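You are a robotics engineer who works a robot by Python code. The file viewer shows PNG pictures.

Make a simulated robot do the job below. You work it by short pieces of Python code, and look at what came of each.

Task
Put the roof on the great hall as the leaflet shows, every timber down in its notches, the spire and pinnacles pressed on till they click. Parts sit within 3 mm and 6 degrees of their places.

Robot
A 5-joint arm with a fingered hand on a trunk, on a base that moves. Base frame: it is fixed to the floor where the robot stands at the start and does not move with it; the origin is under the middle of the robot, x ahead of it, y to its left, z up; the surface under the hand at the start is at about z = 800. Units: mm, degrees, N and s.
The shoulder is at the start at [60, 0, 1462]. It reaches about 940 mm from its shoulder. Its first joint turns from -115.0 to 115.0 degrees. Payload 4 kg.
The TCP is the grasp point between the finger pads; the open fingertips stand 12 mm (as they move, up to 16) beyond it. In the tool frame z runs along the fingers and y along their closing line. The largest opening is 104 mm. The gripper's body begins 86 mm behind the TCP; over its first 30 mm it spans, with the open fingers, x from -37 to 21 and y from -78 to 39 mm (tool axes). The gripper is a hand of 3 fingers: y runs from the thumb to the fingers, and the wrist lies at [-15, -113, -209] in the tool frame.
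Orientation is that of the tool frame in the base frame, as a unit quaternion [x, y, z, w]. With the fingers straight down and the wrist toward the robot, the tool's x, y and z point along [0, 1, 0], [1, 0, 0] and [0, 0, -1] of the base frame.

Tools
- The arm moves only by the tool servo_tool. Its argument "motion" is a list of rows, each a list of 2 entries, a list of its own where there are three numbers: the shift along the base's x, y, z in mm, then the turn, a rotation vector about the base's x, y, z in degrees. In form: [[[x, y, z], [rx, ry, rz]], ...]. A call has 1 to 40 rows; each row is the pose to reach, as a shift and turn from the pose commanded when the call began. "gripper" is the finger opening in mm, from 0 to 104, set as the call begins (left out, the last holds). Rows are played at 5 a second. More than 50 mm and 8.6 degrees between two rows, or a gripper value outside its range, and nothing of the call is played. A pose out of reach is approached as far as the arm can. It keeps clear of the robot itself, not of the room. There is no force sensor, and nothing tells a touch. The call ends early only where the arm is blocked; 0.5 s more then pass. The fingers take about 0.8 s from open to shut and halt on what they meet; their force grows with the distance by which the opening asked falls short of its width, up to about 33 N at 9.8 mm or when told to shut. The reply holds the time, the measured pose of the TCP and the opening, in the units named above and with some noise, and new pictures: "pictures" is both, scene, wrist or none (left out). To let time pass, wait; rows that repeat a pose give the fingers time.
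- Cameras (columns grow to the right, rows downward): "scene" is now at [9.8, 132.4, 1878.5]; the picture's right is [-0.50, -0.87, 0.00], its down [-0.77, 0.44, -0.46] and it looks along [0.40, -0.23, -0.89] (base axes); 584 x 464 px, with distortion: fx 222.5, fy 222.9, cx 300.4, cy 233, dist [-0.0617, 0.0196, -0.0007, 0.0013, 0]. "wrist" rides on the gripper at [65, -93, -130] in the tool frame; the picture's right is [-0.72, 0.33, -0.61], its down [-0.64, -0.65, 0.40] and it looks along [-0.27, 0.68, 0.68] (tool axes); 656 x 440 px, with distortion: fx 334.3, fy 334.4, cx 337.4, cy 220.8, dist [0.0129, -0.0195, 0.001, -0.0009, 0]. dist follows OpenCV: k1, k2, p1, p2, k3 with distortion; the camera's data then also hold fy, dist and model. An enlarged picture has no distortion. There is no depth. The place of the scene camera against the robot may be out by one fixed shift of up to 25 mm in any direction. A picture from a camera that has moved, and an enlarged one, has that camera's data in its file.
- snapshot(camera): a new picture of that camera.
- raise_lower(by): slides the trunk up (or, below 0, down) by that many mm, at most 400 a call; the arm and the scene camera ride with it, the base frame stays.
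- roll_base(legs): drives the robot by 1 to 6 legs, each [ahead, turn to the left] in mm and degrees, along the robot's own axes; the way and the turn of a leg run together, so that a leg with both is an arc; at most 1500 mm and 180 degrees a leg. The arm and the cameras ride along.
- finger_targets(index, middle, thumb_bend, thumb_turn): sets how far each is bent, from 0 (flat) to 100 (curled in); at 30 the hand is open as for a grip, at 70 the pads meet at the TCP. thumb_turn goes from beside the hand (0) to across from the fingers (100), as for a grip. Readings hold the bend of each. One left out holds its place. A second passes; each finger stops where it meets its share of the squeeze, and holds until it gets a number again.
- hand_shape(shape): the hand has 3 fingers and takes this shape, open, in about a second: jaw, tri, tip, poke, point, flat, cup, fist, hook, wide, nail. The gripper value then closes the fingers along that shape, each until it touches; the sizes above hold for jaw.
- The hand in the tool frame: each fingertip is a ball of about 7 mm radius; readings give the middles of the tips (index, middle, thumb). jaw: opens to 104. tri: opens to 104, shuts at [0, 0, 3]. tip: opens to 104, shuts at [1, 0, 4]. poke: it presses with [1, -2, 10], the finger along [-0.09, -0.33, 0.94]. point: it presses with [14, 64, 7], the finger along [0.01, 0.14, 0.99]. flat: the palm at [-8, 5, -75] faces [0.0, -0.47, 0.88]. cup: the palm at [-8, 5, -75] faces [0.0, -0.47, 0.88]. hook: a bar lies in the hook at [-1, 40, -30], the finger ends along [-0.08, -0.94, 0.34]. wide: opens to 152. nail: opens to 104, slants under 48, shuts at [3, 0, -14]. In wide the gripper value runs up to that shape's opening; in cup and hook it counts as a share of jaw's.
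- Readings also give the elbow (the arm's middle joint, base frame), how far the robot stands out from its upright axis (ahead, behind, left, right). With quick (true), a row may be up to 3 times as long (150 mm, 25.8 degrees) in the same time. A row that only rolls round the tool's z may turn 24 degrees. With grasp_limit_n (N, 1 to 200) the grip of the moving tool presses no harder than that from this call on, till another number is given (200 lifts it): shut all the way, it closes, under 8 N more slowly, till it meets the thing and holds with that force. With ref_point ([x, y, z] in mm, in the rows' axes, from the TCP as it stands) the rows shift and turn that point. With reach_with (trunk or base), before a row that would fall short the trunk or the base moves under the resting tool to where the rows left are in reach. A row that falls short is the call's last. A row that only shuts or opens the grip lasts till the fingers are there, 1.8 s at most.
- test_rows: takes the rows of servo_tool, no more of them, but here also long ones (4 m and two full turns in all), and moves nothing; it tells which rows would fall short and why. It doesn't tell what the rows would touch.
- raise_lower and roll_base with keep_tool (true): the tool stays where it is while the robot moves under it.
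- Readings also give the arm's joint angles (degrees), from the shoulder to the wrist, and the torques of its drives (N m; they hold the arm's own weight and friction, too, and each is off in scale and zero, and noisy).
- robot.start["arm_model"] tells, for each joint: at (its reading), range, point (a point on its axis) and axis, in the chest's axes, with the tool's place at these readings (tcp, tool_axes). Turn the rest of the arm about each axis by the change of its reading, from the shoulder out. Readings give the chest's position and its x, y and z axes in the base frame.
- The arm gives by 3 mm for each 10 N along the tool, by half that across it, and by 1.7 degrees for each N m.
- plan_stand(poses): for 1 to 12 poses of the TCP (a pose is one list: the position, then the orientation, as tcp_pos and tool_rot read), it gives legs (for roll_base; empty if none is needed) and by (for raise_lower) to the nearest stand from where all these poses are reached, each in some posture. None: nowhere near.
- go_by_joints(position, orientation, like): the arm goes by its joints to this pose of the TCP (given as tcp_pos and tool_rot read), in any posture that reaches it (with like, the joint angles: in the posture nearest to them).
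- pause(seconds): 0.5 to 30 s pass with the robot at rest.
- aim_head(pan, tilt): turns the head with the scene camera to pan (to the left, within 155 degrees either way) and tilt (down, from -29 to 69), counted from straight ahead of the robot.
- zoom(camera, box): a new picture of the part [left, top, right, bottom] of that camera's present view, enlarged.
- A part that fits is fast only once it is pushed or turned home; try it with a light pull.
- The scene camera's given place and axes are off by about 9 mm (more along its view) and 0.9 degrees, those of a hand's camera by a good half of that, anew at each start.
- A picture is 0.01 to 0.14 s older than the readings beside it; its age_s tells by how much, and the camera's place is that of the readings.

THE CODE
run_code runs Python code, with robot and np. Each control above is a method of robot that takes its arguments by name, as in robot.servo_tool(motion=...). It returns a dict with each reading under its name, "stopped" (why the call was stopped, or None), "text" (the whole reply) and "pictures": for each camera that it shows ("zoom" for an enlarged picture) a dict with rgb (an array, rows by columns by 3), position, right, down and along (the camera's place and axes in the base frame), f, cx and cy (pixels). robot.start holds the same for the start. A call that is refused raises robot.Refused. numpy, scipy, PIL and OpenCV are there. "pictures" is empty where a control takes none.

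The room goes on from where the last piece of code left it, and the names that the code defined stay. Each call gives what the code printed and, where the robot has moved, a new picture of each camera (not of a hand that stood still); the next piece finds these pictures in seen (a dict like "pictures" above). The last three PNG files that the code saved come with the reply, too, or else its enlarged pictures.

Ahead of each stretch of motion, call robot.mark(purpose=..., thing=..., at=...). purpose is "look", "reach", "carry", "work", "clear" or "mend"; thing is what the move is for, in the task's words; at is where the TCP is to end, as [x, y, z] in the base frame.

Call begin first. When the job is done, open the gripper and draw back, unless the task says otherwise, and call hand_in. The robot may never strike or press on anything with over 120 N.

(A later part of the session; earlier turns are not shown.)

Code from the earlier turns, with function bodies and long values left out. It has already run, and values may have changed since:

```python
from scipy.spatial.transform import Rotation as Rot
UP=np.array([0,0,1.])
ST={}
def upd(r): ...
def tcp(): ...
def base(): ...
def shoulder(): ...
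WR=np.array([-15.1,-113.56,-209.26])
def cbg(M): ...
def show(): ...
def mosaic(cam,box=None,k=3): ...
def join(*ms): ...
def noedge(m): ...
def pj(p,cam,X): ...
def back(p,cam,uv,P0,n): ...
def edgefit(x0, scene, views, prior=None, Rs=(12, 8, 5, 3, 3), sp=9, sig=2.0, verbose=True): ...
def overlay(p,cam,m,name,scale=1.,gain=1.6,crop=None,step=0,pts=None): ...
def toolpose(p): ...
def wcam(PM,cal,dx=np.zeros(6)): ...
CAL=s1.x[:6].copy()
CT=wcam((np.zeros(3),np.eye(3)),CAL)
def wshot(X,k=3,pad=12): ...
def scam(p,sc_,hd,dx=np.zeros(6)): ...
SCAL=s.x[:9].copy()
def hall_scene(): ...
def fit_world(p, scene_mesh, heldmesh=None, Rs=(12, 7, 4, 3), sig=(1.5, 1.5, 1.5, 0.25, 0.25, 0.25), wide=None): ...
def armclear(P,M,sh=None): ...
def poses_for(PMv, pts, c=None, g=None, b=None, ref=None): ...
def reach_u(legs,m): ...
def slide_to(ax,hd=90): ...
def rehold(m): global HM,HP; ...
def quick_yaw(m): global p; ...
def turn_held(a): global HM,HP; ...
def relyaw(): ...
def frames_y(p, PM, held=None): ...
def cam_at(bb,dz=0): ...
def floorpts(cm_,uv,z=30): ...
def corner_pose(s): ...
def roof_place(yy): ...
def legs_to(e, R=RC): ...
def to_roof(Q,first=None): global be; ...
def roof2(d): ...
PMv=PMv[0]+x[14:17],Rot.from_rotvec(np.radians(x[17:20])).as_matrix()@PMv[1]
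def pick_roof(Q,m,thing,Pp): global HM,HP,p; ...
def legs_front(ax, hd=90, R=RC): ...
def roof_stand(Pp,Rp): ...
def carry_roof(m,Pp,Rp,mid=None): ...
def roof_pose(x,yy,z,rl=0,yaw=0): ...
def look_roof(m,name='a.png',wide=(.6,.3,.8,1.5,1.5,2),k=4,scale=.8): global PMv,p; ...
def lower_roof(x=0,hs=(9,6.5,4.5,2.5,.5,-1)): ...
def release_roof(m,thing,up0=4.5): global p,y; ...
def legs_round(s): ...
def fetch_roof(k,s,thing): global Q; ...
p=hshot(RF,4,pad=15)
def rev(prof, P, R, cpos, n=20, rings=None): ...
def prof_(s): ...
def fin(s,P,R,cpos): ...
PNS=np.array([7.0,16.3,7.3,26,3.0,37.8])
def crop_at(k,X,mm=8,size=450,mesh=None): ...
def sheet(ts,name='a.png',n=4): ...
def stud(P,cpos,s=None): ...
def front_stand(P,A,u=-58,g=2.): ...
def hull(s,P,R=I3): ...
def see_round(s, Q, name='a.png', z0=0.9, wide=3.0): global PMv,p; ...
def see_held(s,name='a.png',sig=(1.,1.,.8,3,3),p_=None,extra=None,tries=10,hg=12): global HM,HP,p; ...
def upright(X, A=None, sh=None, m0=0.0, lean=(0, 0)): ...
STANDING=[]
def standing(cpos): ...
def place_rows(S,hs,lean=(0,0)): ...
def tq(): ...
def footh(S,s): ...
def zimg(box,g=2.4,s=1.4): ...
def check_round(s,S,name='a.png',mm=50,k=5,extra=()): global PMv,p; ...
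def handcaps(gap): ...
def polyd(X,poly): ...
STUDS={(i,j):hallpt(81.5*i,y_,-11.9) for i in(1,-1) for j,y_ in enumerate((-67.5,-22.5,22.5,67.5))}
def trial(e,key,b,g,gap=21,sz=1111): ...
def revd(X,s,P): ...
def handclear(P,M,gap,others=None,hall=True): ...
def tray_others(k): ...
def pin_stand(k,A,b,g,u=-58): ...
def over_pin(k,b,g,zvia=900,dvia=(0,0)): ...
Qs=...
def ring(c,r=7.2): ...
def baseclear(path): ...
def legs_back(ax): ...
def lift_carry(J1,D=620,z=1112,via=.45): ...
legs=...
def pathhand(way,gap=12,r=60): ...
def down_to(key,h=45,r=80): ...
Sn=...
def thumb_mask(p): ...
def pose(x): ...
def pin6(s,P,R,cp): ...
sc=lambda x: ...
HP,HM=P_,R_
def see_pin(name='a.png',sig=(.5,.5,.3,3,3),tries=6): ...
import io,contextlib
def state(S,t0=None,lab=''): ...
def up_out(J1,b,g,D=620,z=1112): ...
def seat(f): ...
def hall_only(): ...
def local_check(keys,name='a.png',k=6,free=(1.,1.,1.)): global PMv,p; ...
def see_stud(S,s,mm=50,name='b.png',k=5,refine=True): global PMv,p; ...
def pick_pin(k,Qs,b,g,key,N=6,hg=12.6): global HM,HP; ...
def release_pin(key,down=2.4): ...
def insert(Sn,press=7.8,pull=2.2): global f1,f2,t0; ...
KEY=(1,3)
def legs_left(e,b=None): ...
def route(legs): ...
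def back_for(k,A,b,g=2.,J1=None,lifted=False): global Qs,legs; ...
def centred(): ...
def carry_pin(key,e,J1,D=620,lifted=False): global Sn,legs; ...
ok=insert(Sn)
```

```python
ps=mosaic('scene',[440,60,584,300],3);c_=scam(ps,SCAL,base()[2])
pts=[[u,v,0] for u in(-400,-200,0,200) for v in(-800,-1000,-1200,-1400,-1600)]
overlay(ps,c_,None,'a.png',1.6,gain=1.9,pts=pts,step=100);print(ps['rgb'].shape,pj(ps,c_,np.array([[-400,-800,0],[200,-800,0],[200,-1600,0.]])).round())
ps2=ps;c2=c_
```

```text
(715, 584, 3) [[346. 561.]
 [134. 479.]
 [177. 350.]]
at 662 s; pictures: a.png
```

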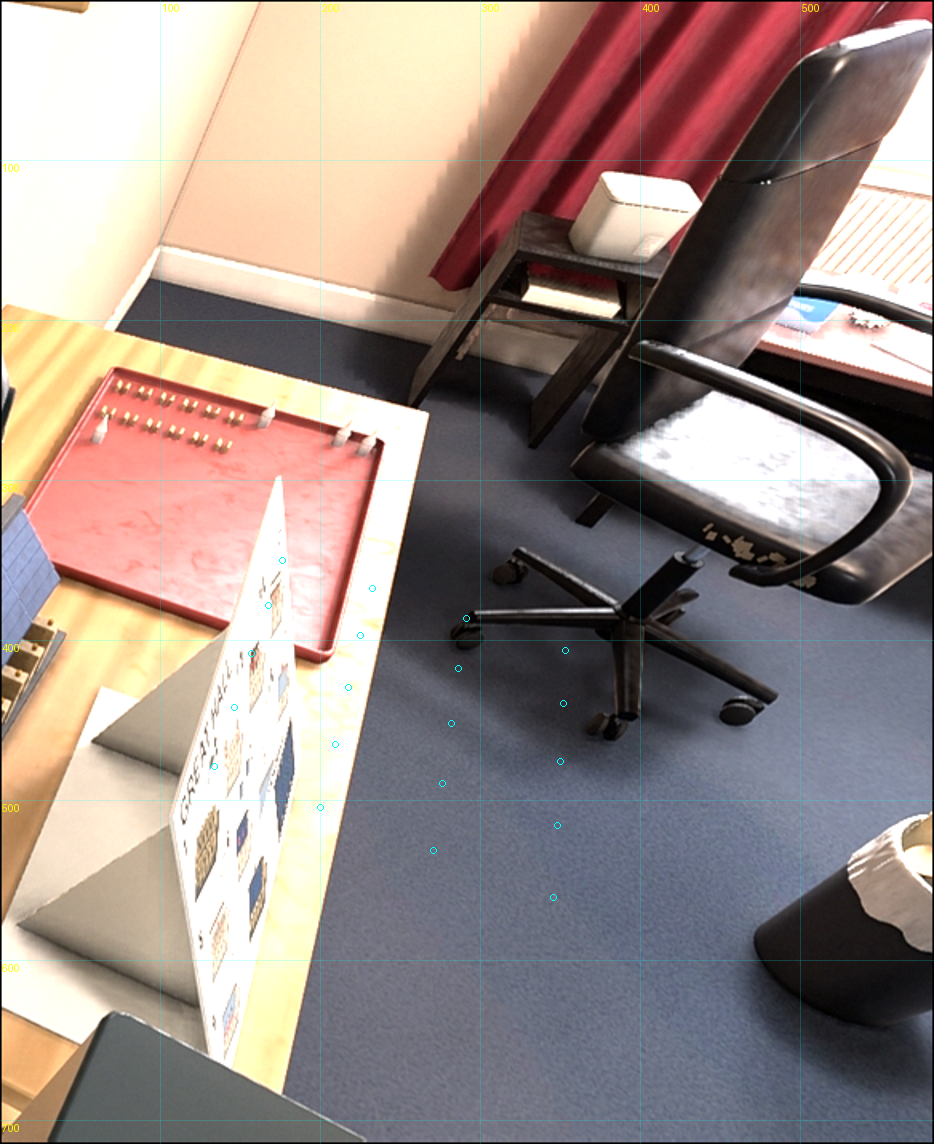

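```python
BG=(7.5,2.);KEY=(-1,0)
ok=back_for('d',-4,*BG)
```

```text
d c -13.4 stand [ -58.  -399.6] D 583 {}
[62 36] {'spire': (59.2, 'middle'), 'pin3': (35.7, 'index'), 'pin4': (28.7, 'thumb'), 'roof': (41.1, 'thumb'), 'wall': (35.2, 'camera')}
t 664.7 tcp [ 547.86  181.72 1110.5 ] cbg [-106.54    7.46    2.28] misfit 0.06 gap 18.7 base [559.66 925.    -3.2 ] sh [ 620.73  924.63 1111.39] J [94.1, 43.8, 0.0, 55.2, 0.0, 41.1, 11.7]
[[-254.8, 2.9], [-578.4, 90.8], [-964.4, -0.5]] ends [ -58.  -399.6   90. ] base clear [19.0, 24.0, 28.0, 31.0, 33.0, 36.0, 39.0, 40.0, 38.0, 37.0, 37.0] arm [31 81] hand u 721
t 674.8 tcp [ 681.73 -370.59 1112.2 ] cbg [-13.86   7.61   2.2 ] misfit -0.02 gap 18.7 base [ -62.8  -390.59   89.5 ] sh [ -61.97 -336.37 1111.74] J [94.1, 43.8, 0.0, 55.1, 0.0, 41.2, 11.8]
c -13.6 [363 124]
t 676.9 tcp [ 651.32 -367.2   857.1 ] cbg [-13.86   7.51   2.14] misfit -0.08 gap 19.3 base [ -62.83 -390.49   89.5 ] sh [ -61.96 -334.51 1112.  ] J [94.0, 55.7, 0.0, 77.0, 0.0, 7.4, 11.8]
q 0.77 part [ 650.63 -366.92  805.05] sd [0.2  0.17 0.46] tips from part [[6.4, 20.7, -47.4], [-2.2, -0.3, -98.9], [6.7, -14.8, -49.2]]
at 677 s; pictures: scene, wrist, a.png
```

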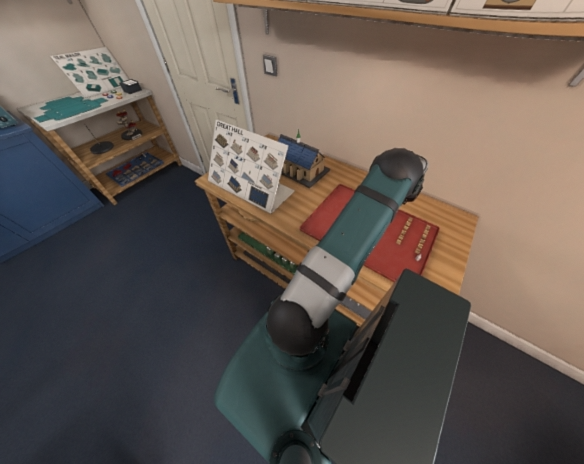

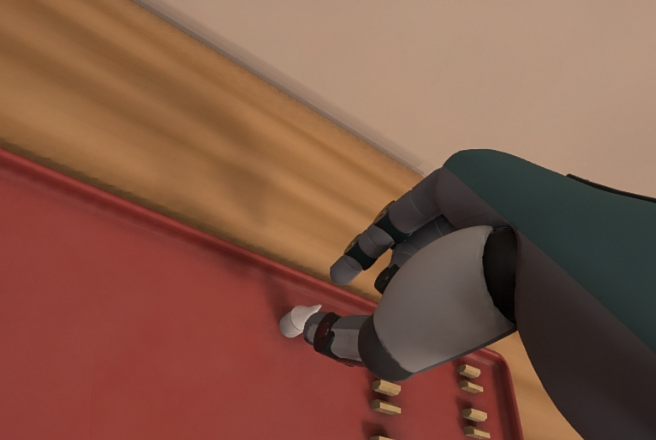

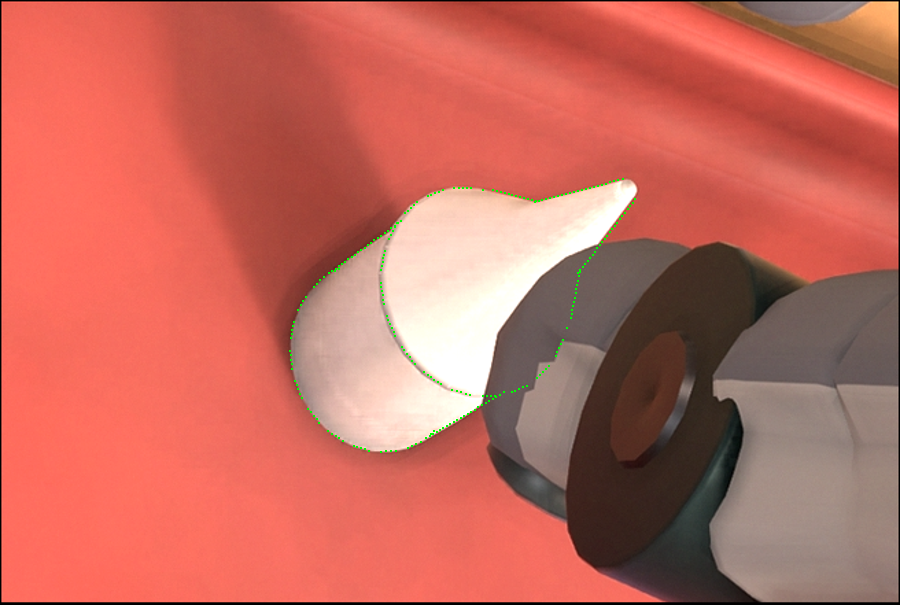

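```python
pp=mosaic('wrist',[230,220,370,345],5);cm=wcam(toolpose(pp),CAL)
overlay(pp,cm,None,'a.png',1.4,gain=1.7,pts=[[u,Qs[1]+45,Qs[2]] for u in(670,675,680)]+[[u,Qs[1]+25,Qs[2]+10] for u in(675,680,685)])
```

```text
at 677 s; pictures: a.png
```

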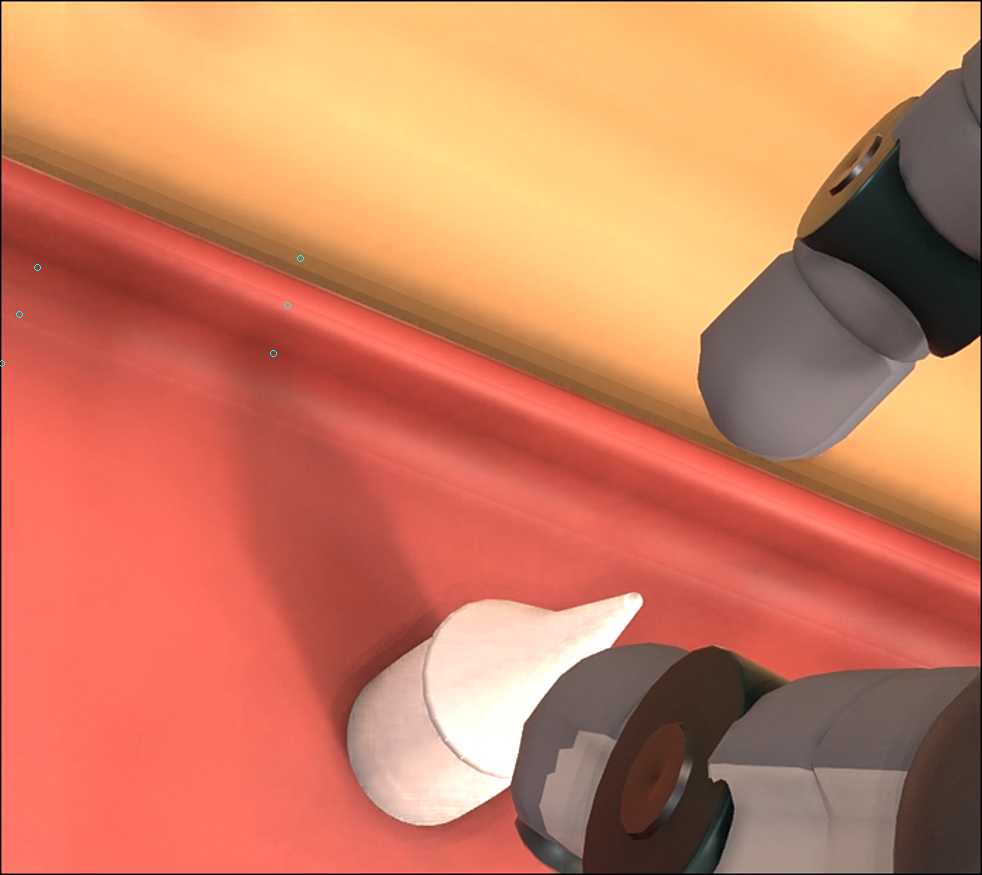

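```python
pick_pin('d',Qs,*BG,KEY)
if centred(): ok=carry_pin(KEY,[438,936,-27],66,D=625)
```

```text
{}
t 678.2 tcp [ 651.2  -367.54  822.7 ] cbg [-13.69   7.42   2.09] misfit -0.00 gap 19.3 base [ -62.83 -390.49   89.5 ] sh [ -62.15 -334.56 1112.01] J [94.0, 59.9, 0.0, 75.4, 0.0, 5.1, 11.7]
[1.21, -17.97, -0.08, -6.43, -0.05, -0.5, -0.18]
t 680.7 tcp [ 651.32 -365.33  865.7 ] cbg [-13.69   7.57   2.05] misfit 0.04 gap 9.3 base [ -62.83 -390.49   89.5 ] sh [ -61.93 -334.61 1111.91] J [93.9, 54.8, 0.0, 77.1, 0.0, 8.5, 11.7]
[[1.0, 10.5, 3.1], [-8.8, -2.0, -58.7], [-0.1, -13.5, 3.2]] [1.07, -17.38, -0.12, -6.81, -0.02, -0.4, -0.18]
held q 0.90 change [-0.41  0.19 -0.07 -0.61 -1.11] sd [0.21 0.17 0.35 0.22 0.25] HP [-1.74 -1.53 16.05] lean u,v [-1.2  0.6] tips [[11.7, -1.9, 13.4], [-5.5, -16.3, 73.1], [-11.8, 2.8, 12.8]]
at the grip [-0.05 -1.36  3.76]
[ 614.3   -16.09 1112.  ] [13.42  7.83  0.78] [155 133]
t 683.4 tcp [ 613.94  -17.99 1112.4 ] cbg [13.76  7.63  0.53] misfit 0.31 gap 9.4 base [ -62.83 -390.49   89.5 ] sh [ -62.05 -334.54 1112.  ] J [66.2, 45.7, 0.0, 51.1, 0.0, 45.0, 12.4]
[[991.3, 0.9], [577.9, -90.7], [138.1, -26.7]] ends [438. 936. -27.] base clear [41.0, 40.0, 39.0, 40.0, 56.0, 63.0, 67.0, 63.0, 51.0, 40.0, 30.0] arm [33 71] hand u 823
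t 694.3 tcp [ 476.66  166.43 1113.3 ] cbg [-102.86    7.71    0.54] misfit 0.14 gap 9.1 base [440.35 941.73 -26.9 ] sh [ 493.42  913.09 1111.4 ] J [66.2, 45.7, 0.0, 51.1, 0.0, 45.0, 12.5]
[-94.76   7.83   0.78] reach 675 {'spire': (11.8, 'camera'), 'roof': (5.0, 'thumb'), 'wall': (196.5, 'camera')} [34, 220] [35.28]
[ 35 130] {'spire': (23.7, 'camera'), 'roof': (19.2, 'thumb'), 'wall': (196.5, 'camera')}
t 696.3 tcp [590.42 121.81 915.3 ] cbg [-94.86   7.79   0.58] misfit -0.19 gap 8.9 base [440.35 941.73 -26.9 ] sh [ 493.44  912.99 1111.39] J [57.9, 68.2, 0.0, 41.5, 0.0, 31.9, 12.8]
held q 0.84 change [ 0.68 -0.11  0.02 -0.08  1.44] sd [0.16 0.14 0.27 0.22 0.26] HP [-1.76 -1.14 16.03] lean u,v [ 0.3 -1.6] tips [[11.0, -1.8, 13.6], [-8.4, -16.1, 72.9], [-12.3, 2.4, 12.6]]
at the grip [ 0.02 -0.67  3.76]
fit: [(109, 113, 0.63)]
tool corr [-0.03 -0.31  0.54 -0.32 -0.16  0.19] sd [0.19 0.11 0.26 0.1  0.15 0.12]
fit: [(28, 28, 0.49)]
stud [-0.03 -0.03] [0.07 0.09]
foot - stud [ 0.34 -0.44 26.43] lean [ 0.1 -1.3]
at 696 s; pictures: scene, wrist, a.png, b.png
```

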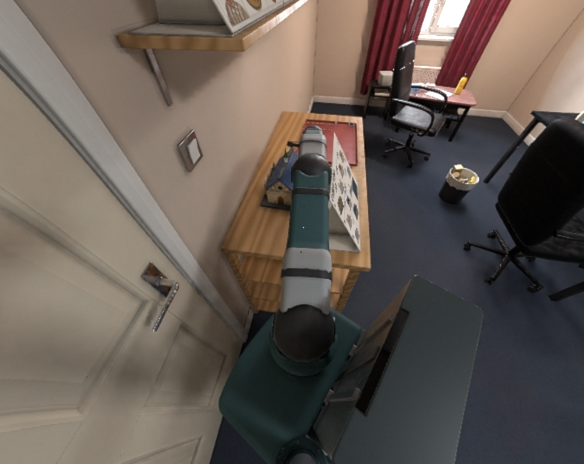

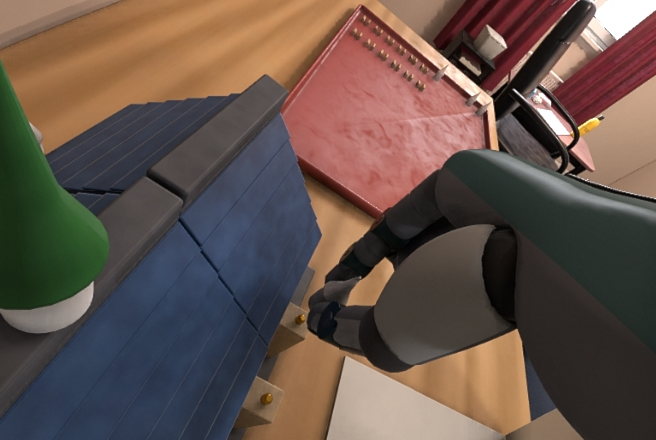

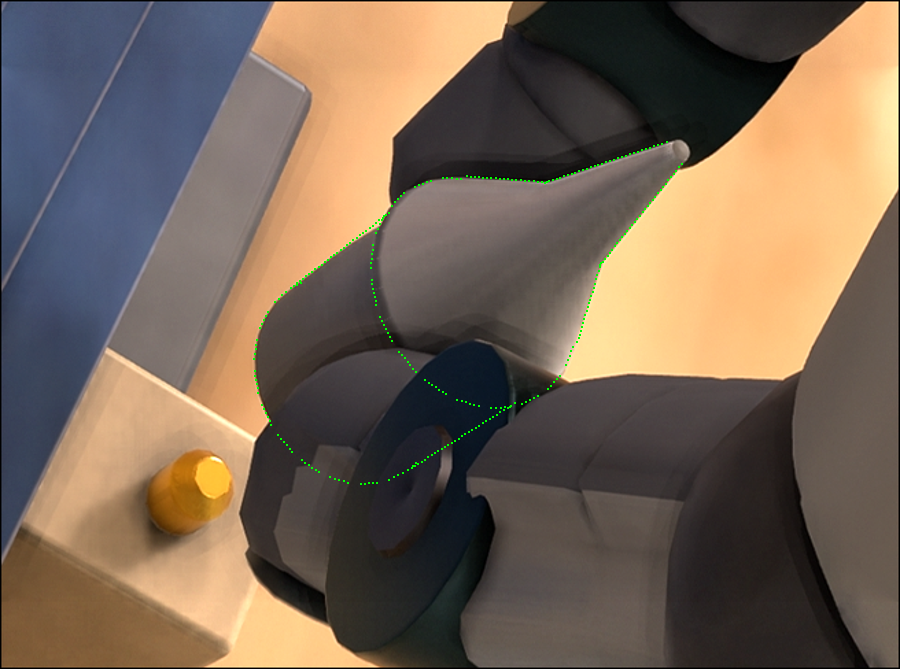

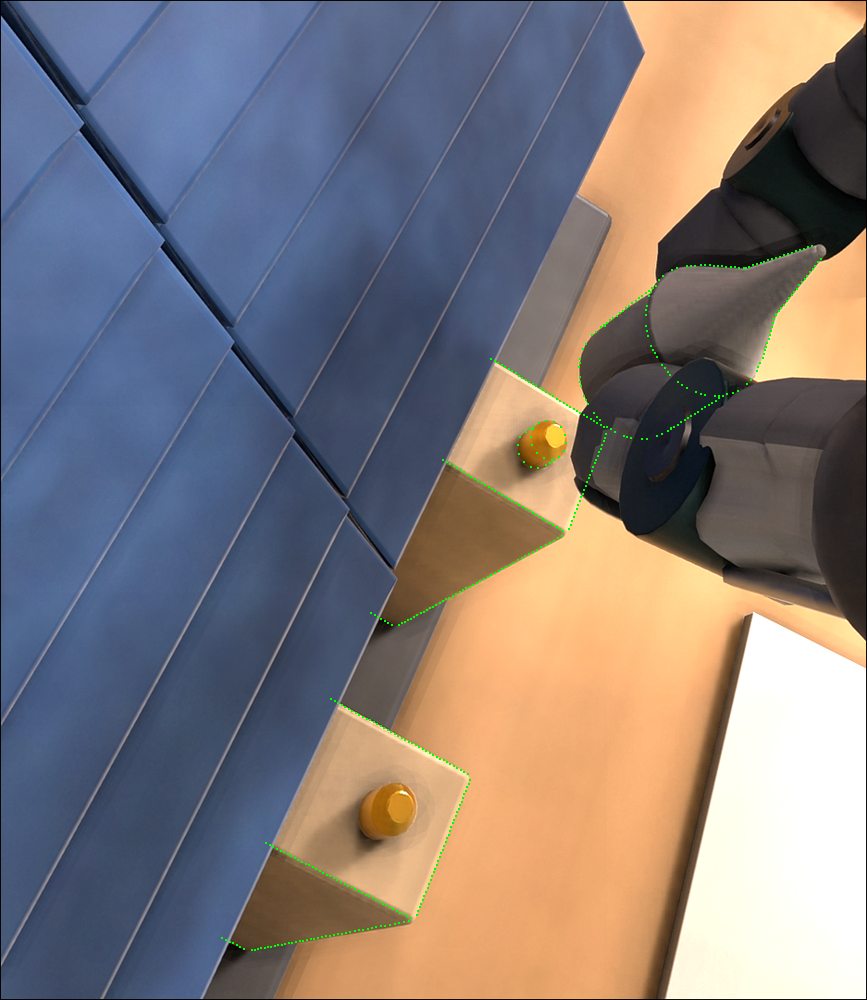

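```python
ps=mosaic('scene',[255,115,352,192],6);c_=scam(ps,SCAL,base()[2]);P,M=tcp()
cpos=P+M@CT[0];tip=STANDING[0][1]+[0,0,65.6];print('camera - spire tip',(cpos-tip).round(1))
Pf,Mf=place_rows(Sn,(-1,))[0];print(cbg(Mf),'final camera - tip',(Pf+Mf@CT[0]-tip).round(1),handclear(Pf,Mf,19))
overlay(ps,c_,None,'a.png',2.4,gain=2,pts=[cpos,tip,cpos+[20,0,0],cpos+[40,0,0]])
```

```text
camera - spire tip [-25.7  21.7  28.1]
[-94.49   8.25   2.16] final camera - tip [-28.   26.6  -2.3] {'spire': (15.3, 'camera'), 'roof': (5.2, 'thumb'), 'wall': (197.9, 'camera')}
at 696 s; pictures: a.png
```

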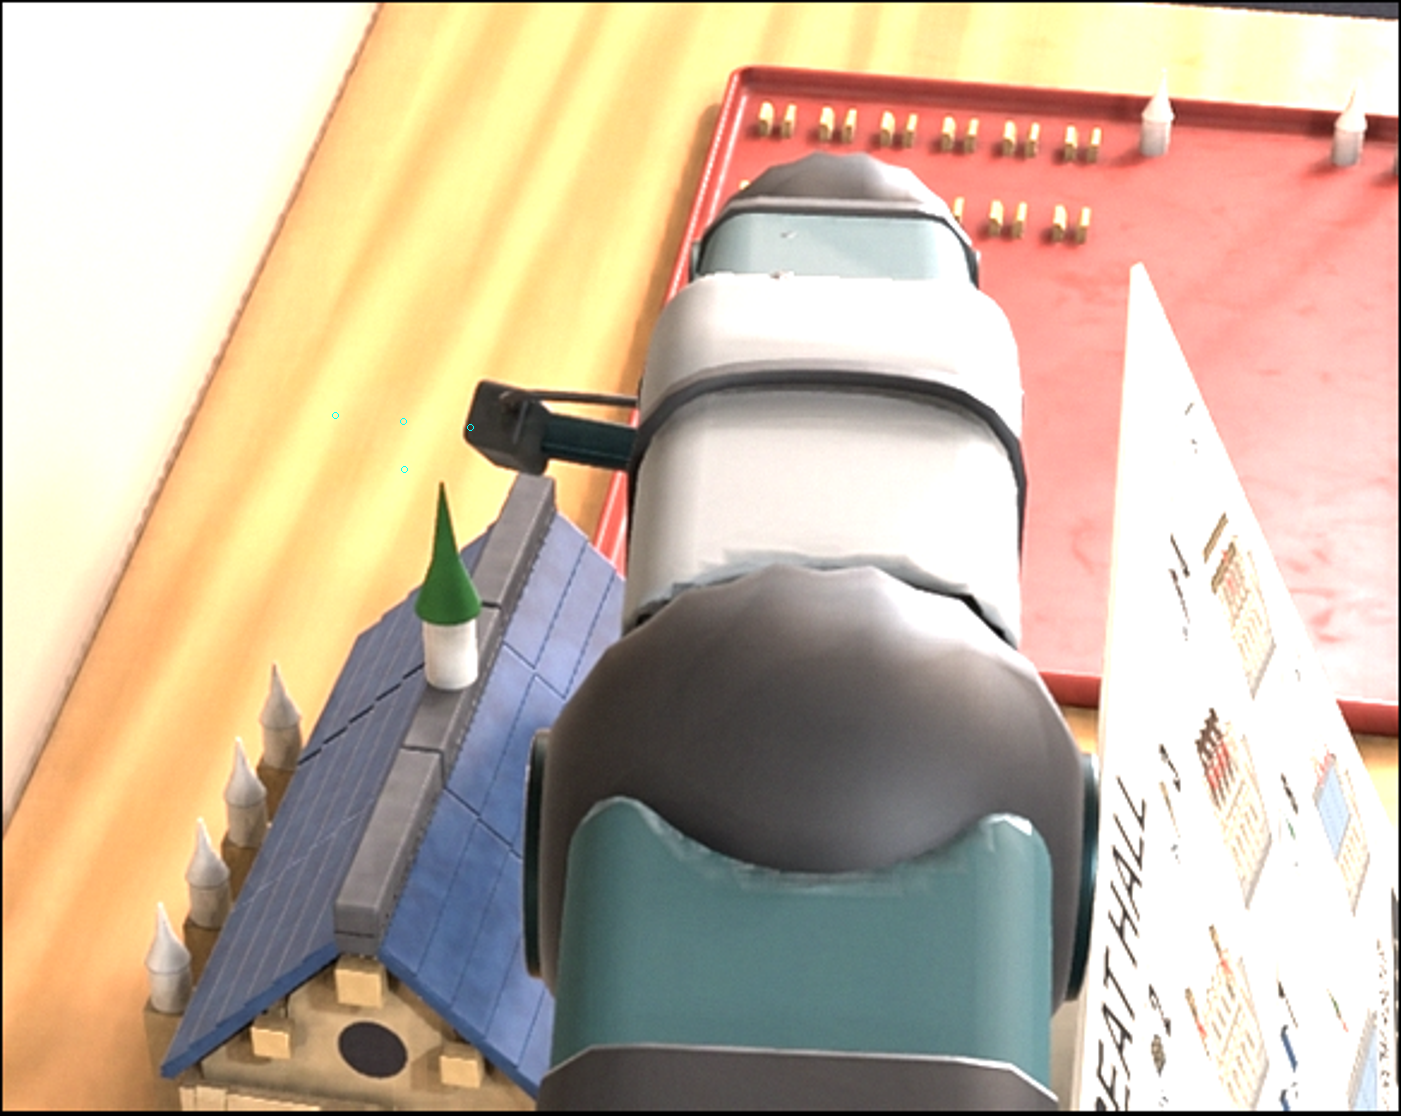

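```python
ok=insert(Sn);print(ok)
if ok: release_pin(KEY)
```

```text
t 697.4 tcp [589.27 122.22 896.4 ] cbg [-94.98   8.21   2.25] misfit -0.05 gap 8.9 base [440.35 941.73 -26.9 ] sh [ 493.44  912.99 1111.4 ] J [57.9, 68.2, 0.0, 45.0, 0.0, 27.0, 12.8]
above foot [ 0.1  -0.67  8.9 ] lean [-0.1  0.1] HP [-1.8  -1.15 16.02] force [0. 0. 0.] gap 8.9
t 699.0 tcp [589.22 124.28 889.  ] cbg [-94.75   7.85   2.21] misfit -0.32 gap 8.9 base [440.35 941.73 -26.9 ] sh [ 493.41  913.09 1111.4 ] J [57.9, 68.6, 0.0, 45.4, 0.0, 26.1, 12.4]
on foot [-0.43  0.16  1.03] lean [-0.5  0.2] HP [-1.6  -1.04 16.04] force [-0.8  0.3  0.2] gap 8.9
t 699.9 tcp [588.71 123.1  886.3 ] cbg [-94.64   7.99   2.31] misfit -0.05 gap 9.0 base [440.35 941.73 -26.9 ] sh [ 492.4   913.74 1111.22] J [57.9, 69.1, 0.0, 45.1, 0.0, 25.8, 12.5]
pressed foot [-0.42 -0.78 -1.2 ] lean [0.  0.3] HP [-2.01 -0.56 15.63] force [5.5 5.4 4.5] gap 9.0
t 700.8 tcp [589.17 123.33 887.1 ] cbg [-94.61   7.79   1.88] misfit -0.20 gap 8.2 base [440.35 941.73 -26.9 ] sh [ 492.97  912.44 1110.68] J [57.9, 68.7, 0.0, 45.2, 0.0, 26.3, 12.5]
pulled foot [0.06 0.01 0.28] lean [0.6 0.8] HP [-1.69 -1.36 16.04] force [-4.9 -5.3 -3.2] gap 8.2
seat -0.39 0.24 pull -5.1
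True
t 701.7 tcp [589.31 123.58 889.6 ] cbg [-94.52   7.96   2.21] misfit 0.06 gap 8.2 base [440.35 941.73 -26.9 ] sh [ 492.83  912.92 1110.9 ] J [57.9, 68.6, 0.0, 45.4, 0.0, 26.1, 12.5]
t 704.0 tcp [587.55 123.92 937.3 ] cbg [-94.5    7.84   2.23] misfit 0.05 gap 18.8 base [440.35 941.73 -26.9 ] sh [ 492.83  912.93 1110.8 ] J [57.9, 64.4, 0.0, 45.5, 0.0, 30.1, 12.4]
(-1, 0) [-0.13  0.24  1.05  0.39  0.73] [0.16 0.24 0.56 0.23 0.24]
at 704 s; pictures: scene, wrist, b.png, a.png
```

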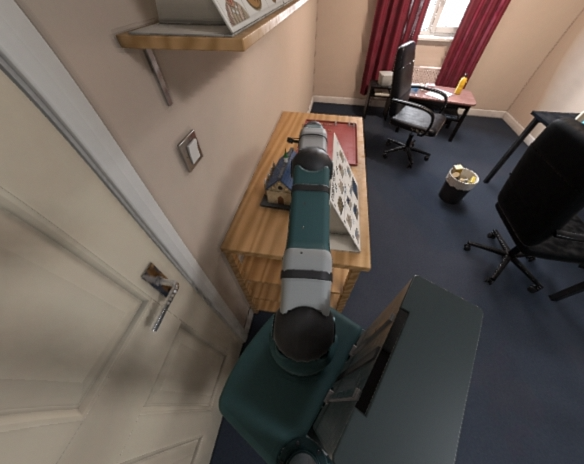

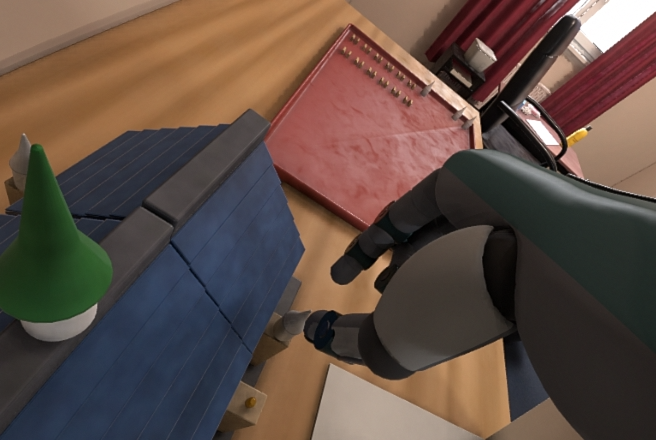

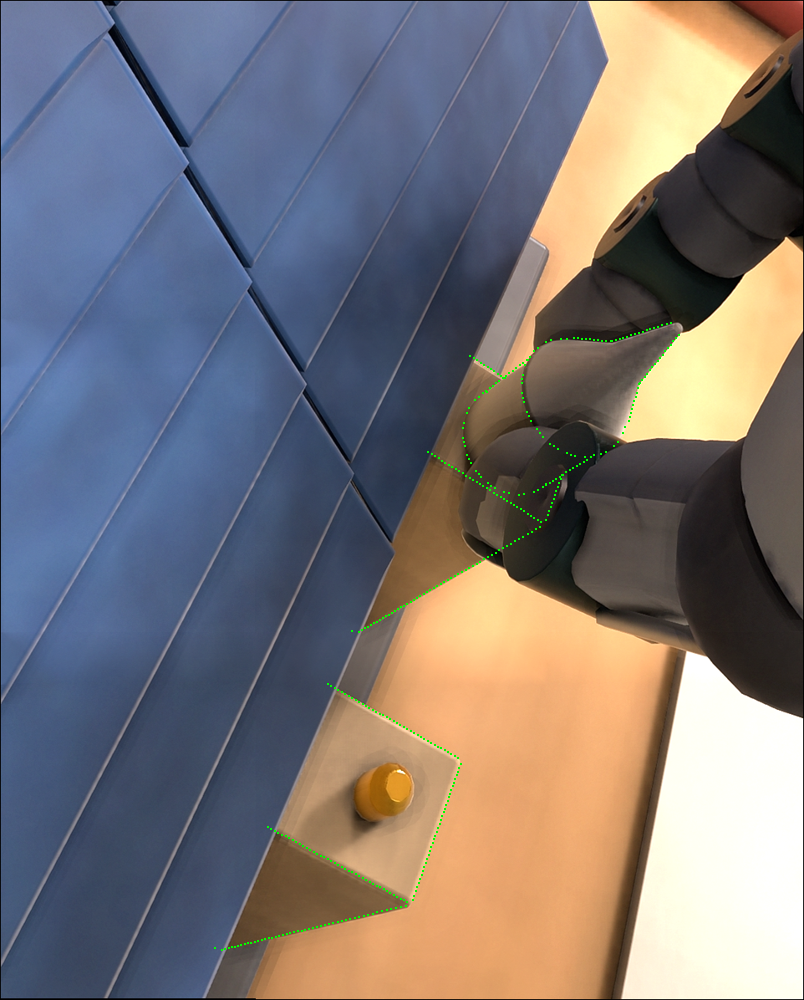

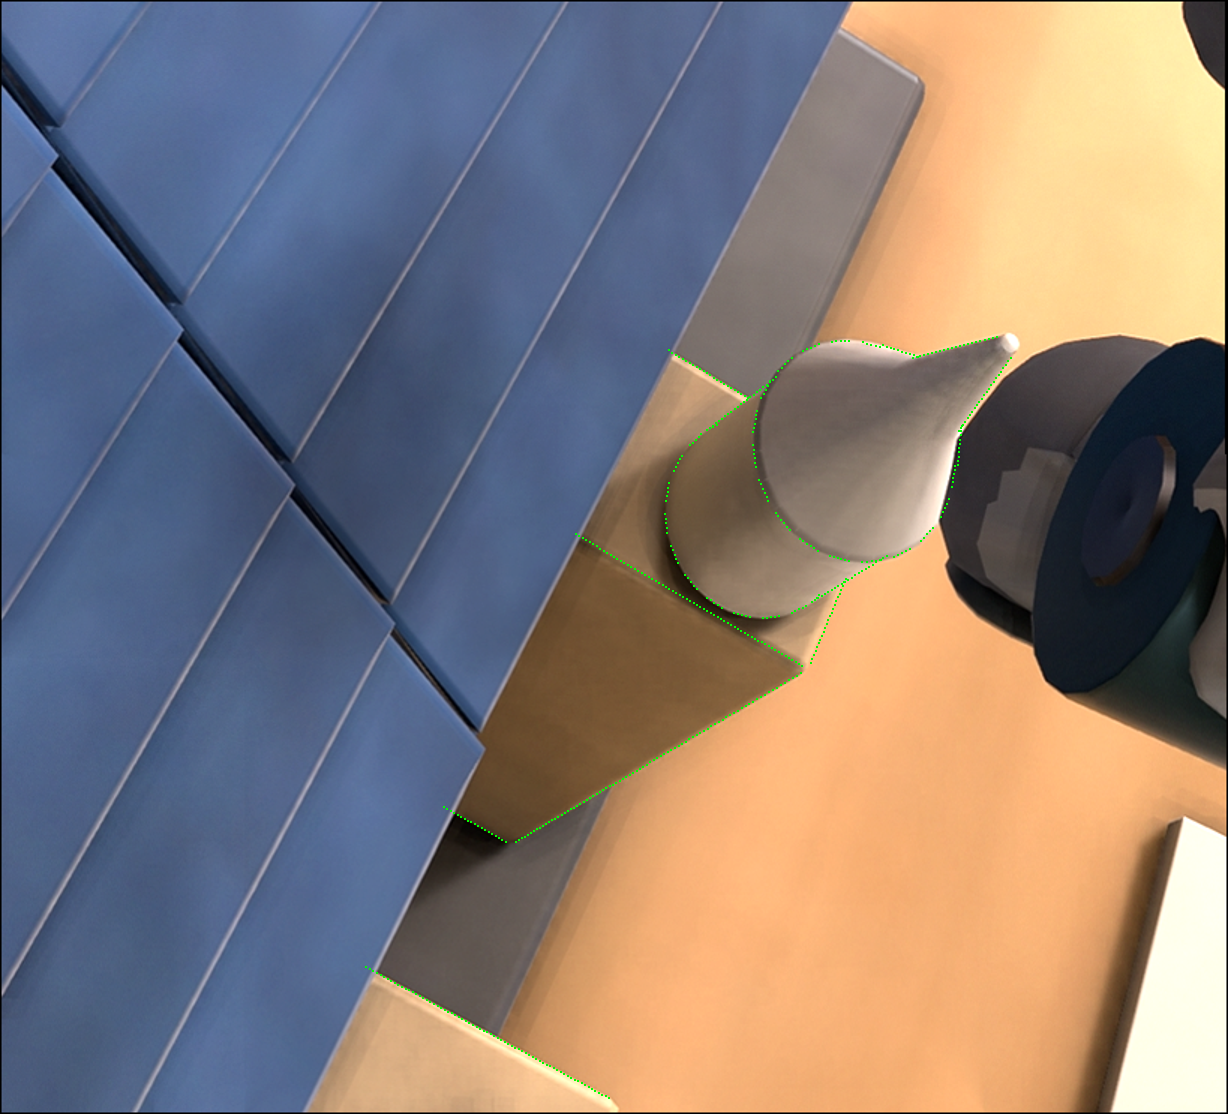

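```python
def local_check(keys,name='a.png',k=6,free=(1.,1.,1.)):
    global p,PMv
    X=np.concatenate([np.r_[hull(PNS,STUDS[q]),[STUDS[q]+[a,b_,c_] for a in(-22,22) for b_ in(-14,62) for c_ in(0,-45)]] for q in keys]);p=wshot(X,k,pad=12);PM_=toolpose(p);cp=wcam(PM_,CAL)[0]
    fr=[S for q,S in STUDS.items() if q[0]==keys[0][0] and not any(np.linalg.norm(S-s[1])<3 for s in STANDING)]
    env=join(hall_only(),noedge(join(*standing(cp))),*[stud(S,cp) for S in fr])
    with contextlib.redirect_stdout(io.StringIO()): PMv=fit_world(p,env,Rs=(18,12,7,4,3),sig=(2,2,1.2,.2,.2,.25))
    cm=wcam(PMv,CAL);R=lambda x:Rot.from_rotvec(np.radians([-x[4],x[3],0])).as_matrix();ms=[]
    for q in keys:
        S=STUDS[q];sc=lambda x:join(fin(PNS,S+x[:3],R(x),cm[0]),noedge(hall_scene()))
        x,sd=edgefit(np.zeros(5),sc,[(p,lambda x:cm)],prior=lambda x:x/np.r_[free,2,2],Rs=(14,8,5,3),sp=4,verbose=False);d=cm[0]-S;t=(x[:2]@d[:2])/(d[:2]@d[:2])
        print(q,x,'height if on the stud axis %.2f'%(x[2]-t*d[2]));ms.append(fin(PNS,S+x[:3],R(x),cm[0]))
    overlay(p,cm,join(hall_only(),*ms,*[stud(S,cp) for S in fr]),name,min(1.5,1300/max(p['rgb'].shape[:2])),gain=1.7)
local_check([(-1,0)])
```

```text
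(-1, 0) [-0.32  0.17  0.78  0.33  0.89] height if on the stud axis 0.82
at 704 s; pictures: a.png
```

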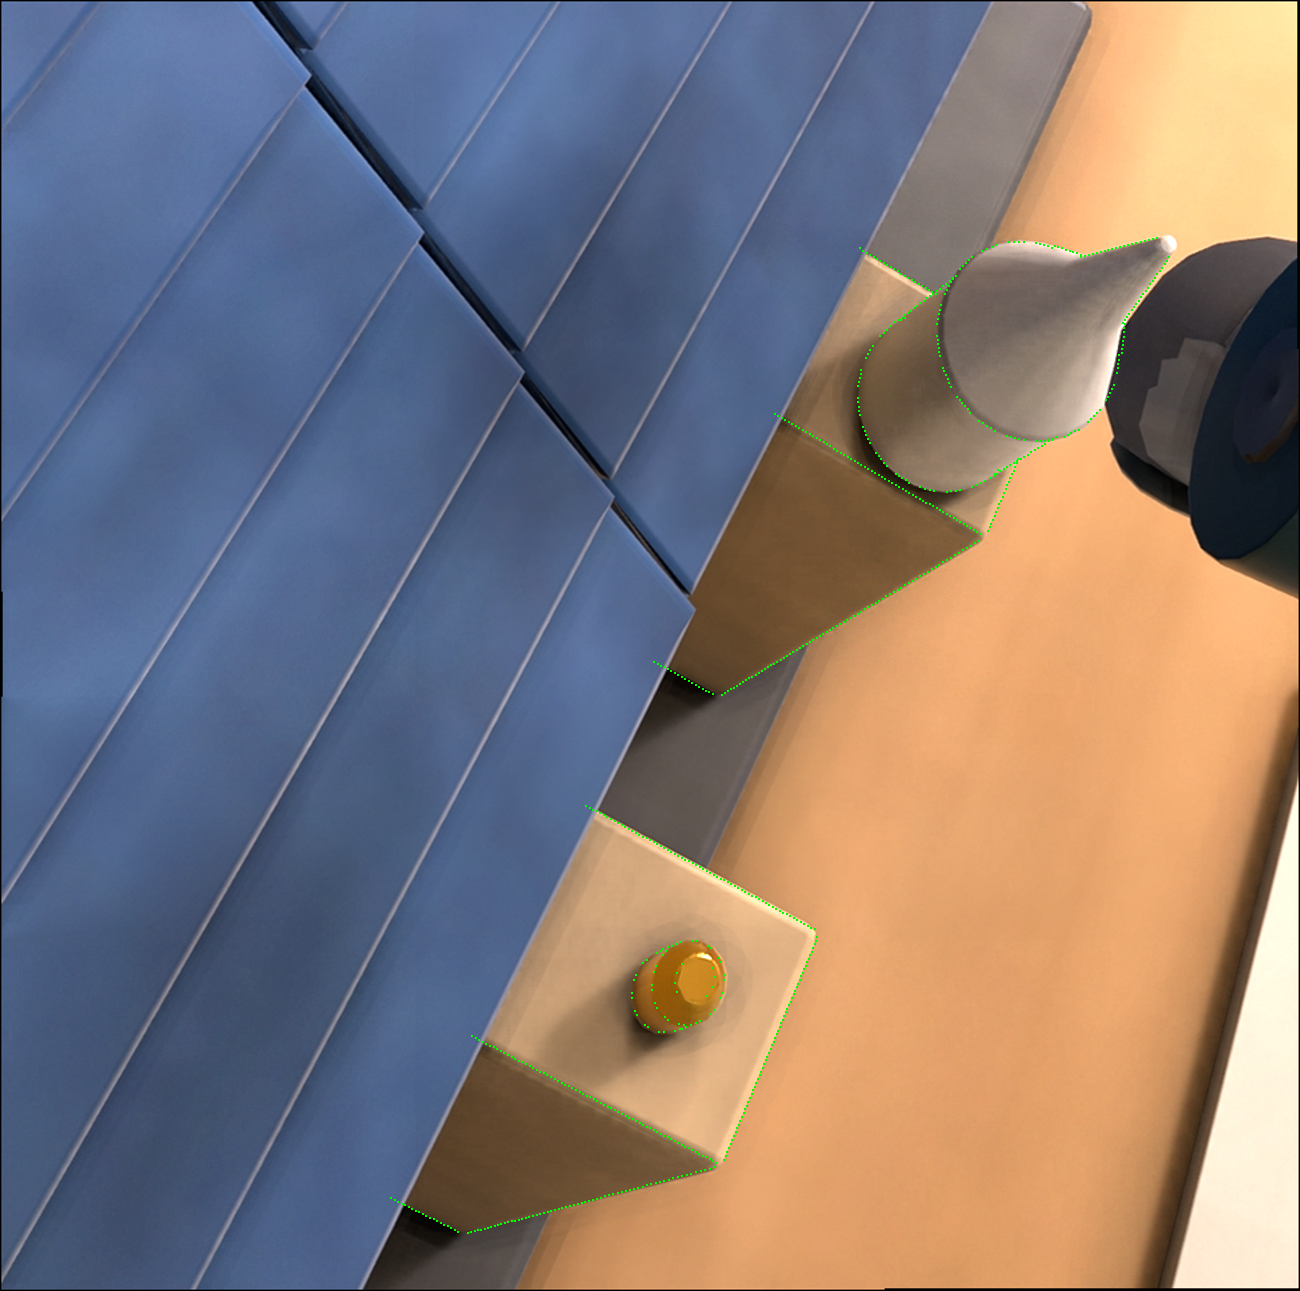

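```python
BG=(4.,2.);KEY=(-1,1)
ok=back_for('a',2,*BG)
```

```text
a c -3.1 stand [ -58.   -626.14] D 408 {}
[ 30 129] {'spire': (48.8, 'camera'), 'pin5': (29.8, 'thumb'), 'roof': (42.0, 'thumb'), 'wall': (198.7, 'camera')}
t 707.0 tcp [ 197.88  232.44 1111.7 ] cbg [-119.99    4.01    1.55] misfit 0.04 gap 18.8 base [440.35 941.73 -26.9 ] sh [ 492.93  912.95 1110.89] J [88.1, 44.5, 0.0, 53.3, 0.0, 43.4, 6.5]
[[-140.5, 26.6], [-577.7, 90.7], [-1233.3, -0.4]] ends [ -57.99 -626.14   90.  ] base clear [35.0, 46.0, 57.0, 69.0, 73.0, 69.0, 61.0, 40.0, 38.0, 37.0, 37.0] arm [32 92] hand u 731
t 718.4 tcp [ 694.45 -532.07 1110.8 ] cbg [-2.79  4.11  1.56] misfit 0.07 gap 18.8 base [ -46.61 -640.55   90.3 ] sh [ -46.35 -582.12 1111.84] J [88.0, 44.5, 0.0, 53.4, 0.0, 43.3, 6.5]
c -1.3 [534 113]
t 720.7 tcp [ 471.9  -529.24  860.  ] cbg [-1.24  3.9   2.05] misfit -0.17 gap 19.3 base [ -46.61 -640.55   90.3 ] sh [ -46.09 -582.67 1112.2 ] J [86.7, 33.7, 0.0, 122.3, 0.0, -15.4, 6.2]
q 0.75 part [ 471.34 -527.96  805.  ] sd [0.23 0.15 0.43] tips from part [[2.4, 19.6, -51.5], [-5.6, -1.4, -101.7], [2.7, -15.1, -52.9]]
at 721 s; pictures: scene, wrist, a.png
```

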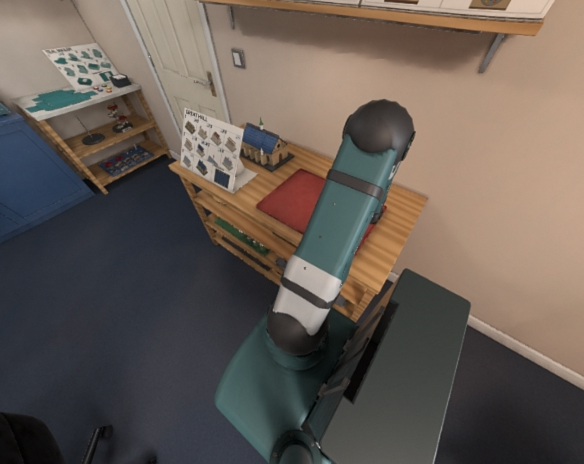

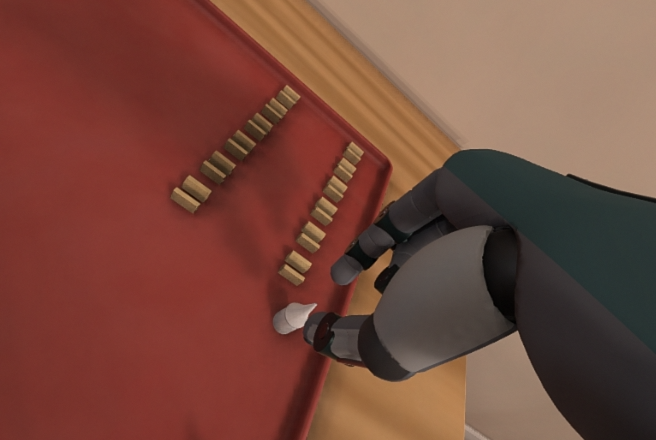

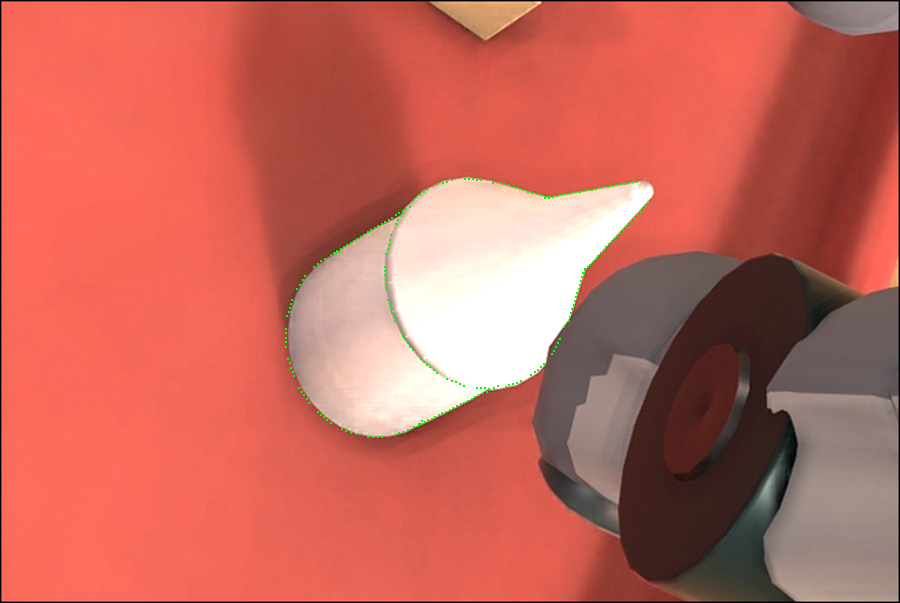

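```python
sc_=min(2,900/max(p['rgb'].shape[:2]));cm=wcam(PMv,CAL)
print(back(p,cm,[[485/sc_,40/sc_]],[0,0,Qs[2]],UP),back(p,cm,[[430/sc_,2/sc_]],[0,0,Qs[2]],UP))
Pg,Mg=poses_for(PMv,[Qs+[0,0,12.6]],b=BG[0],g=BG[1],ref=np.array([-.1,-.9,3.5]))[0];print(Pg+Mg@np.array(ST['fingertips'][0]))
```

```text
[[ 498.29 -525.77  805.  ]] [[ 498.24 -520.17  805.  ]]
[ 489.23 -528.31  818.33]
at 721 s; pictures: none, as the robot has not moved
```

```python
pick_pin('a',Qs,*BG,KEY)
if centred(): ok=carry_pin(KEY,[485,934,0],88,D=625)
```

```text
{}
t 722.0 tcp [ 472.35 -527.14  821.4 ] cbg [-0.93  3.99  2.13] misfit 0.10 gap 19.3 base [ -46.61 -640.55   90.3 ] sh [ -45.99 -582.64 1112.2 ] J [86.6, 40.0, 0.0, 120.9, 0.0, -20.2, 6.3]
[1.1, -13.27, -0.21, -3.98, -0.02, -0.41, -0.18]
t 724.7 tcp [ 471.21 -526.01  863.1 ] cbg [-1.18  4.    2.12] misfit -0.39 gap 7.5 base [ -46.61 -640.55   90.3 ] sh [ -45.9  -582.61 1112.1 ] J [86.5, 33.1, 0.0, 122.6, 0.0, -15.1, 6.3]
[[0.4, 10.1, 4.2], [-7.5, -2.8, -59.4], [-0.3, -13.8, 3.0]] [1.59, -13.07, 0.0, -4.18, -0.04, -0.39, -0.21]
held q 0.89 change [-0.37 -0.39 -0.1  -0.53 -0.02] sd [0.24 0.15 0.34 0.2  0.29] HP [-1.5  -1.7  16.12] lean u,v [-0.1  0.5] tips [[11.4, 0.7, 12.4], [-3.9, -11.9, 74.7], [-12.5, 0.4, 12.7]]
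at the grip [-0.52 -1.27  3.76]
[ 700.91 -533.22 1112.  ] [-3.43  4.53  1.97] [532  92]
t 727.1 tcp [ 700.03 -534.98 1113.6 ] cbg [-3.57  4.46  2.05] misfit -0.14 gap 7.4 base [ -46.61 -640.55   90.3 ] sh [ -46.31 -582.62 1112.2 ] J [88.3, 45.6, 0.0, 51.2, 0.0, 43.9, 7.0]
[[1280.9, 2.5], [595.2, -108.6], [169.6, 15.8]] ends [485. 934.   0.] base clear [26.0, 29.0, 37.0, 51.0, 91.0, 96.0, 77.0, 40.0, 31.0, 29.0, 33.0] arm [35 91] hand u 738
t 739.7 tcp [ 575.76  185.51 1114.6 ] cbg [-94.64   4.45   2.12] misfit 0.08 gap 7.7 base [484.27 934.92  -0.7 ] sh [ 544.67  932.25 1111.81] J [88.3, 45.5, 0.0, 51.5, 0.0, 43.7, 7.0]
[-93.62   4.53   1.97] reach 644 {'spire': (48.5, 'camera'), 'pin5': (7.6, 'index'), 'roof': (4.6, 'thumb'), 'wall': (186.7, 'camera')} [47, 167] [32.84]
[ 49 104] {'spire': (54.2, 'camera'), 'pin5': (21.4, 'index'), 'roof': (18.8, 'thumb'), 'wall': (186.7, 'camera')}
t 741.6 tcp [592.11 166.59 915.1 ] cbg [-93.71   4.4    1.93] misfit -0.28 gap 7.6 base [484.27 934.92  -0.7 ] sh [ 544.77  932.27 1111.81] J [87.1, 59.9, 0.0, 57.6, 0.0, 23.4, 7.2]
held q 0.84 change [1.   0.52 0.01 0.71 1.31] sd [0.19 0.11 0.26 0.2  0.29] HP [-0.82 -0.99 16.18] lean u,v [-0.6 -1.3] tips [[10.4, 0.2, 12.7], [-6.3, -11.6, 74.7], [-13.1, 1.1, 12.5]]
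at the grip [ 0.01 -0.28  3.83]
fit: [(138, 143, 0.56)]
tool corr [ 0.45  0.31  0.47 -0.29 -0.09  0.21] sd [0.16 0.1  0.23 0.12 0.15 0.08]
fit: [(30, 30, 0.38)]
stud [-0.13 -0.08] [0.07 0.09]
foot - stud [ 1.23 -0.93 27.15] lean [-0.8 -1.1]
at 742 s; pictures: scene, wrist, a.png, b.png
```

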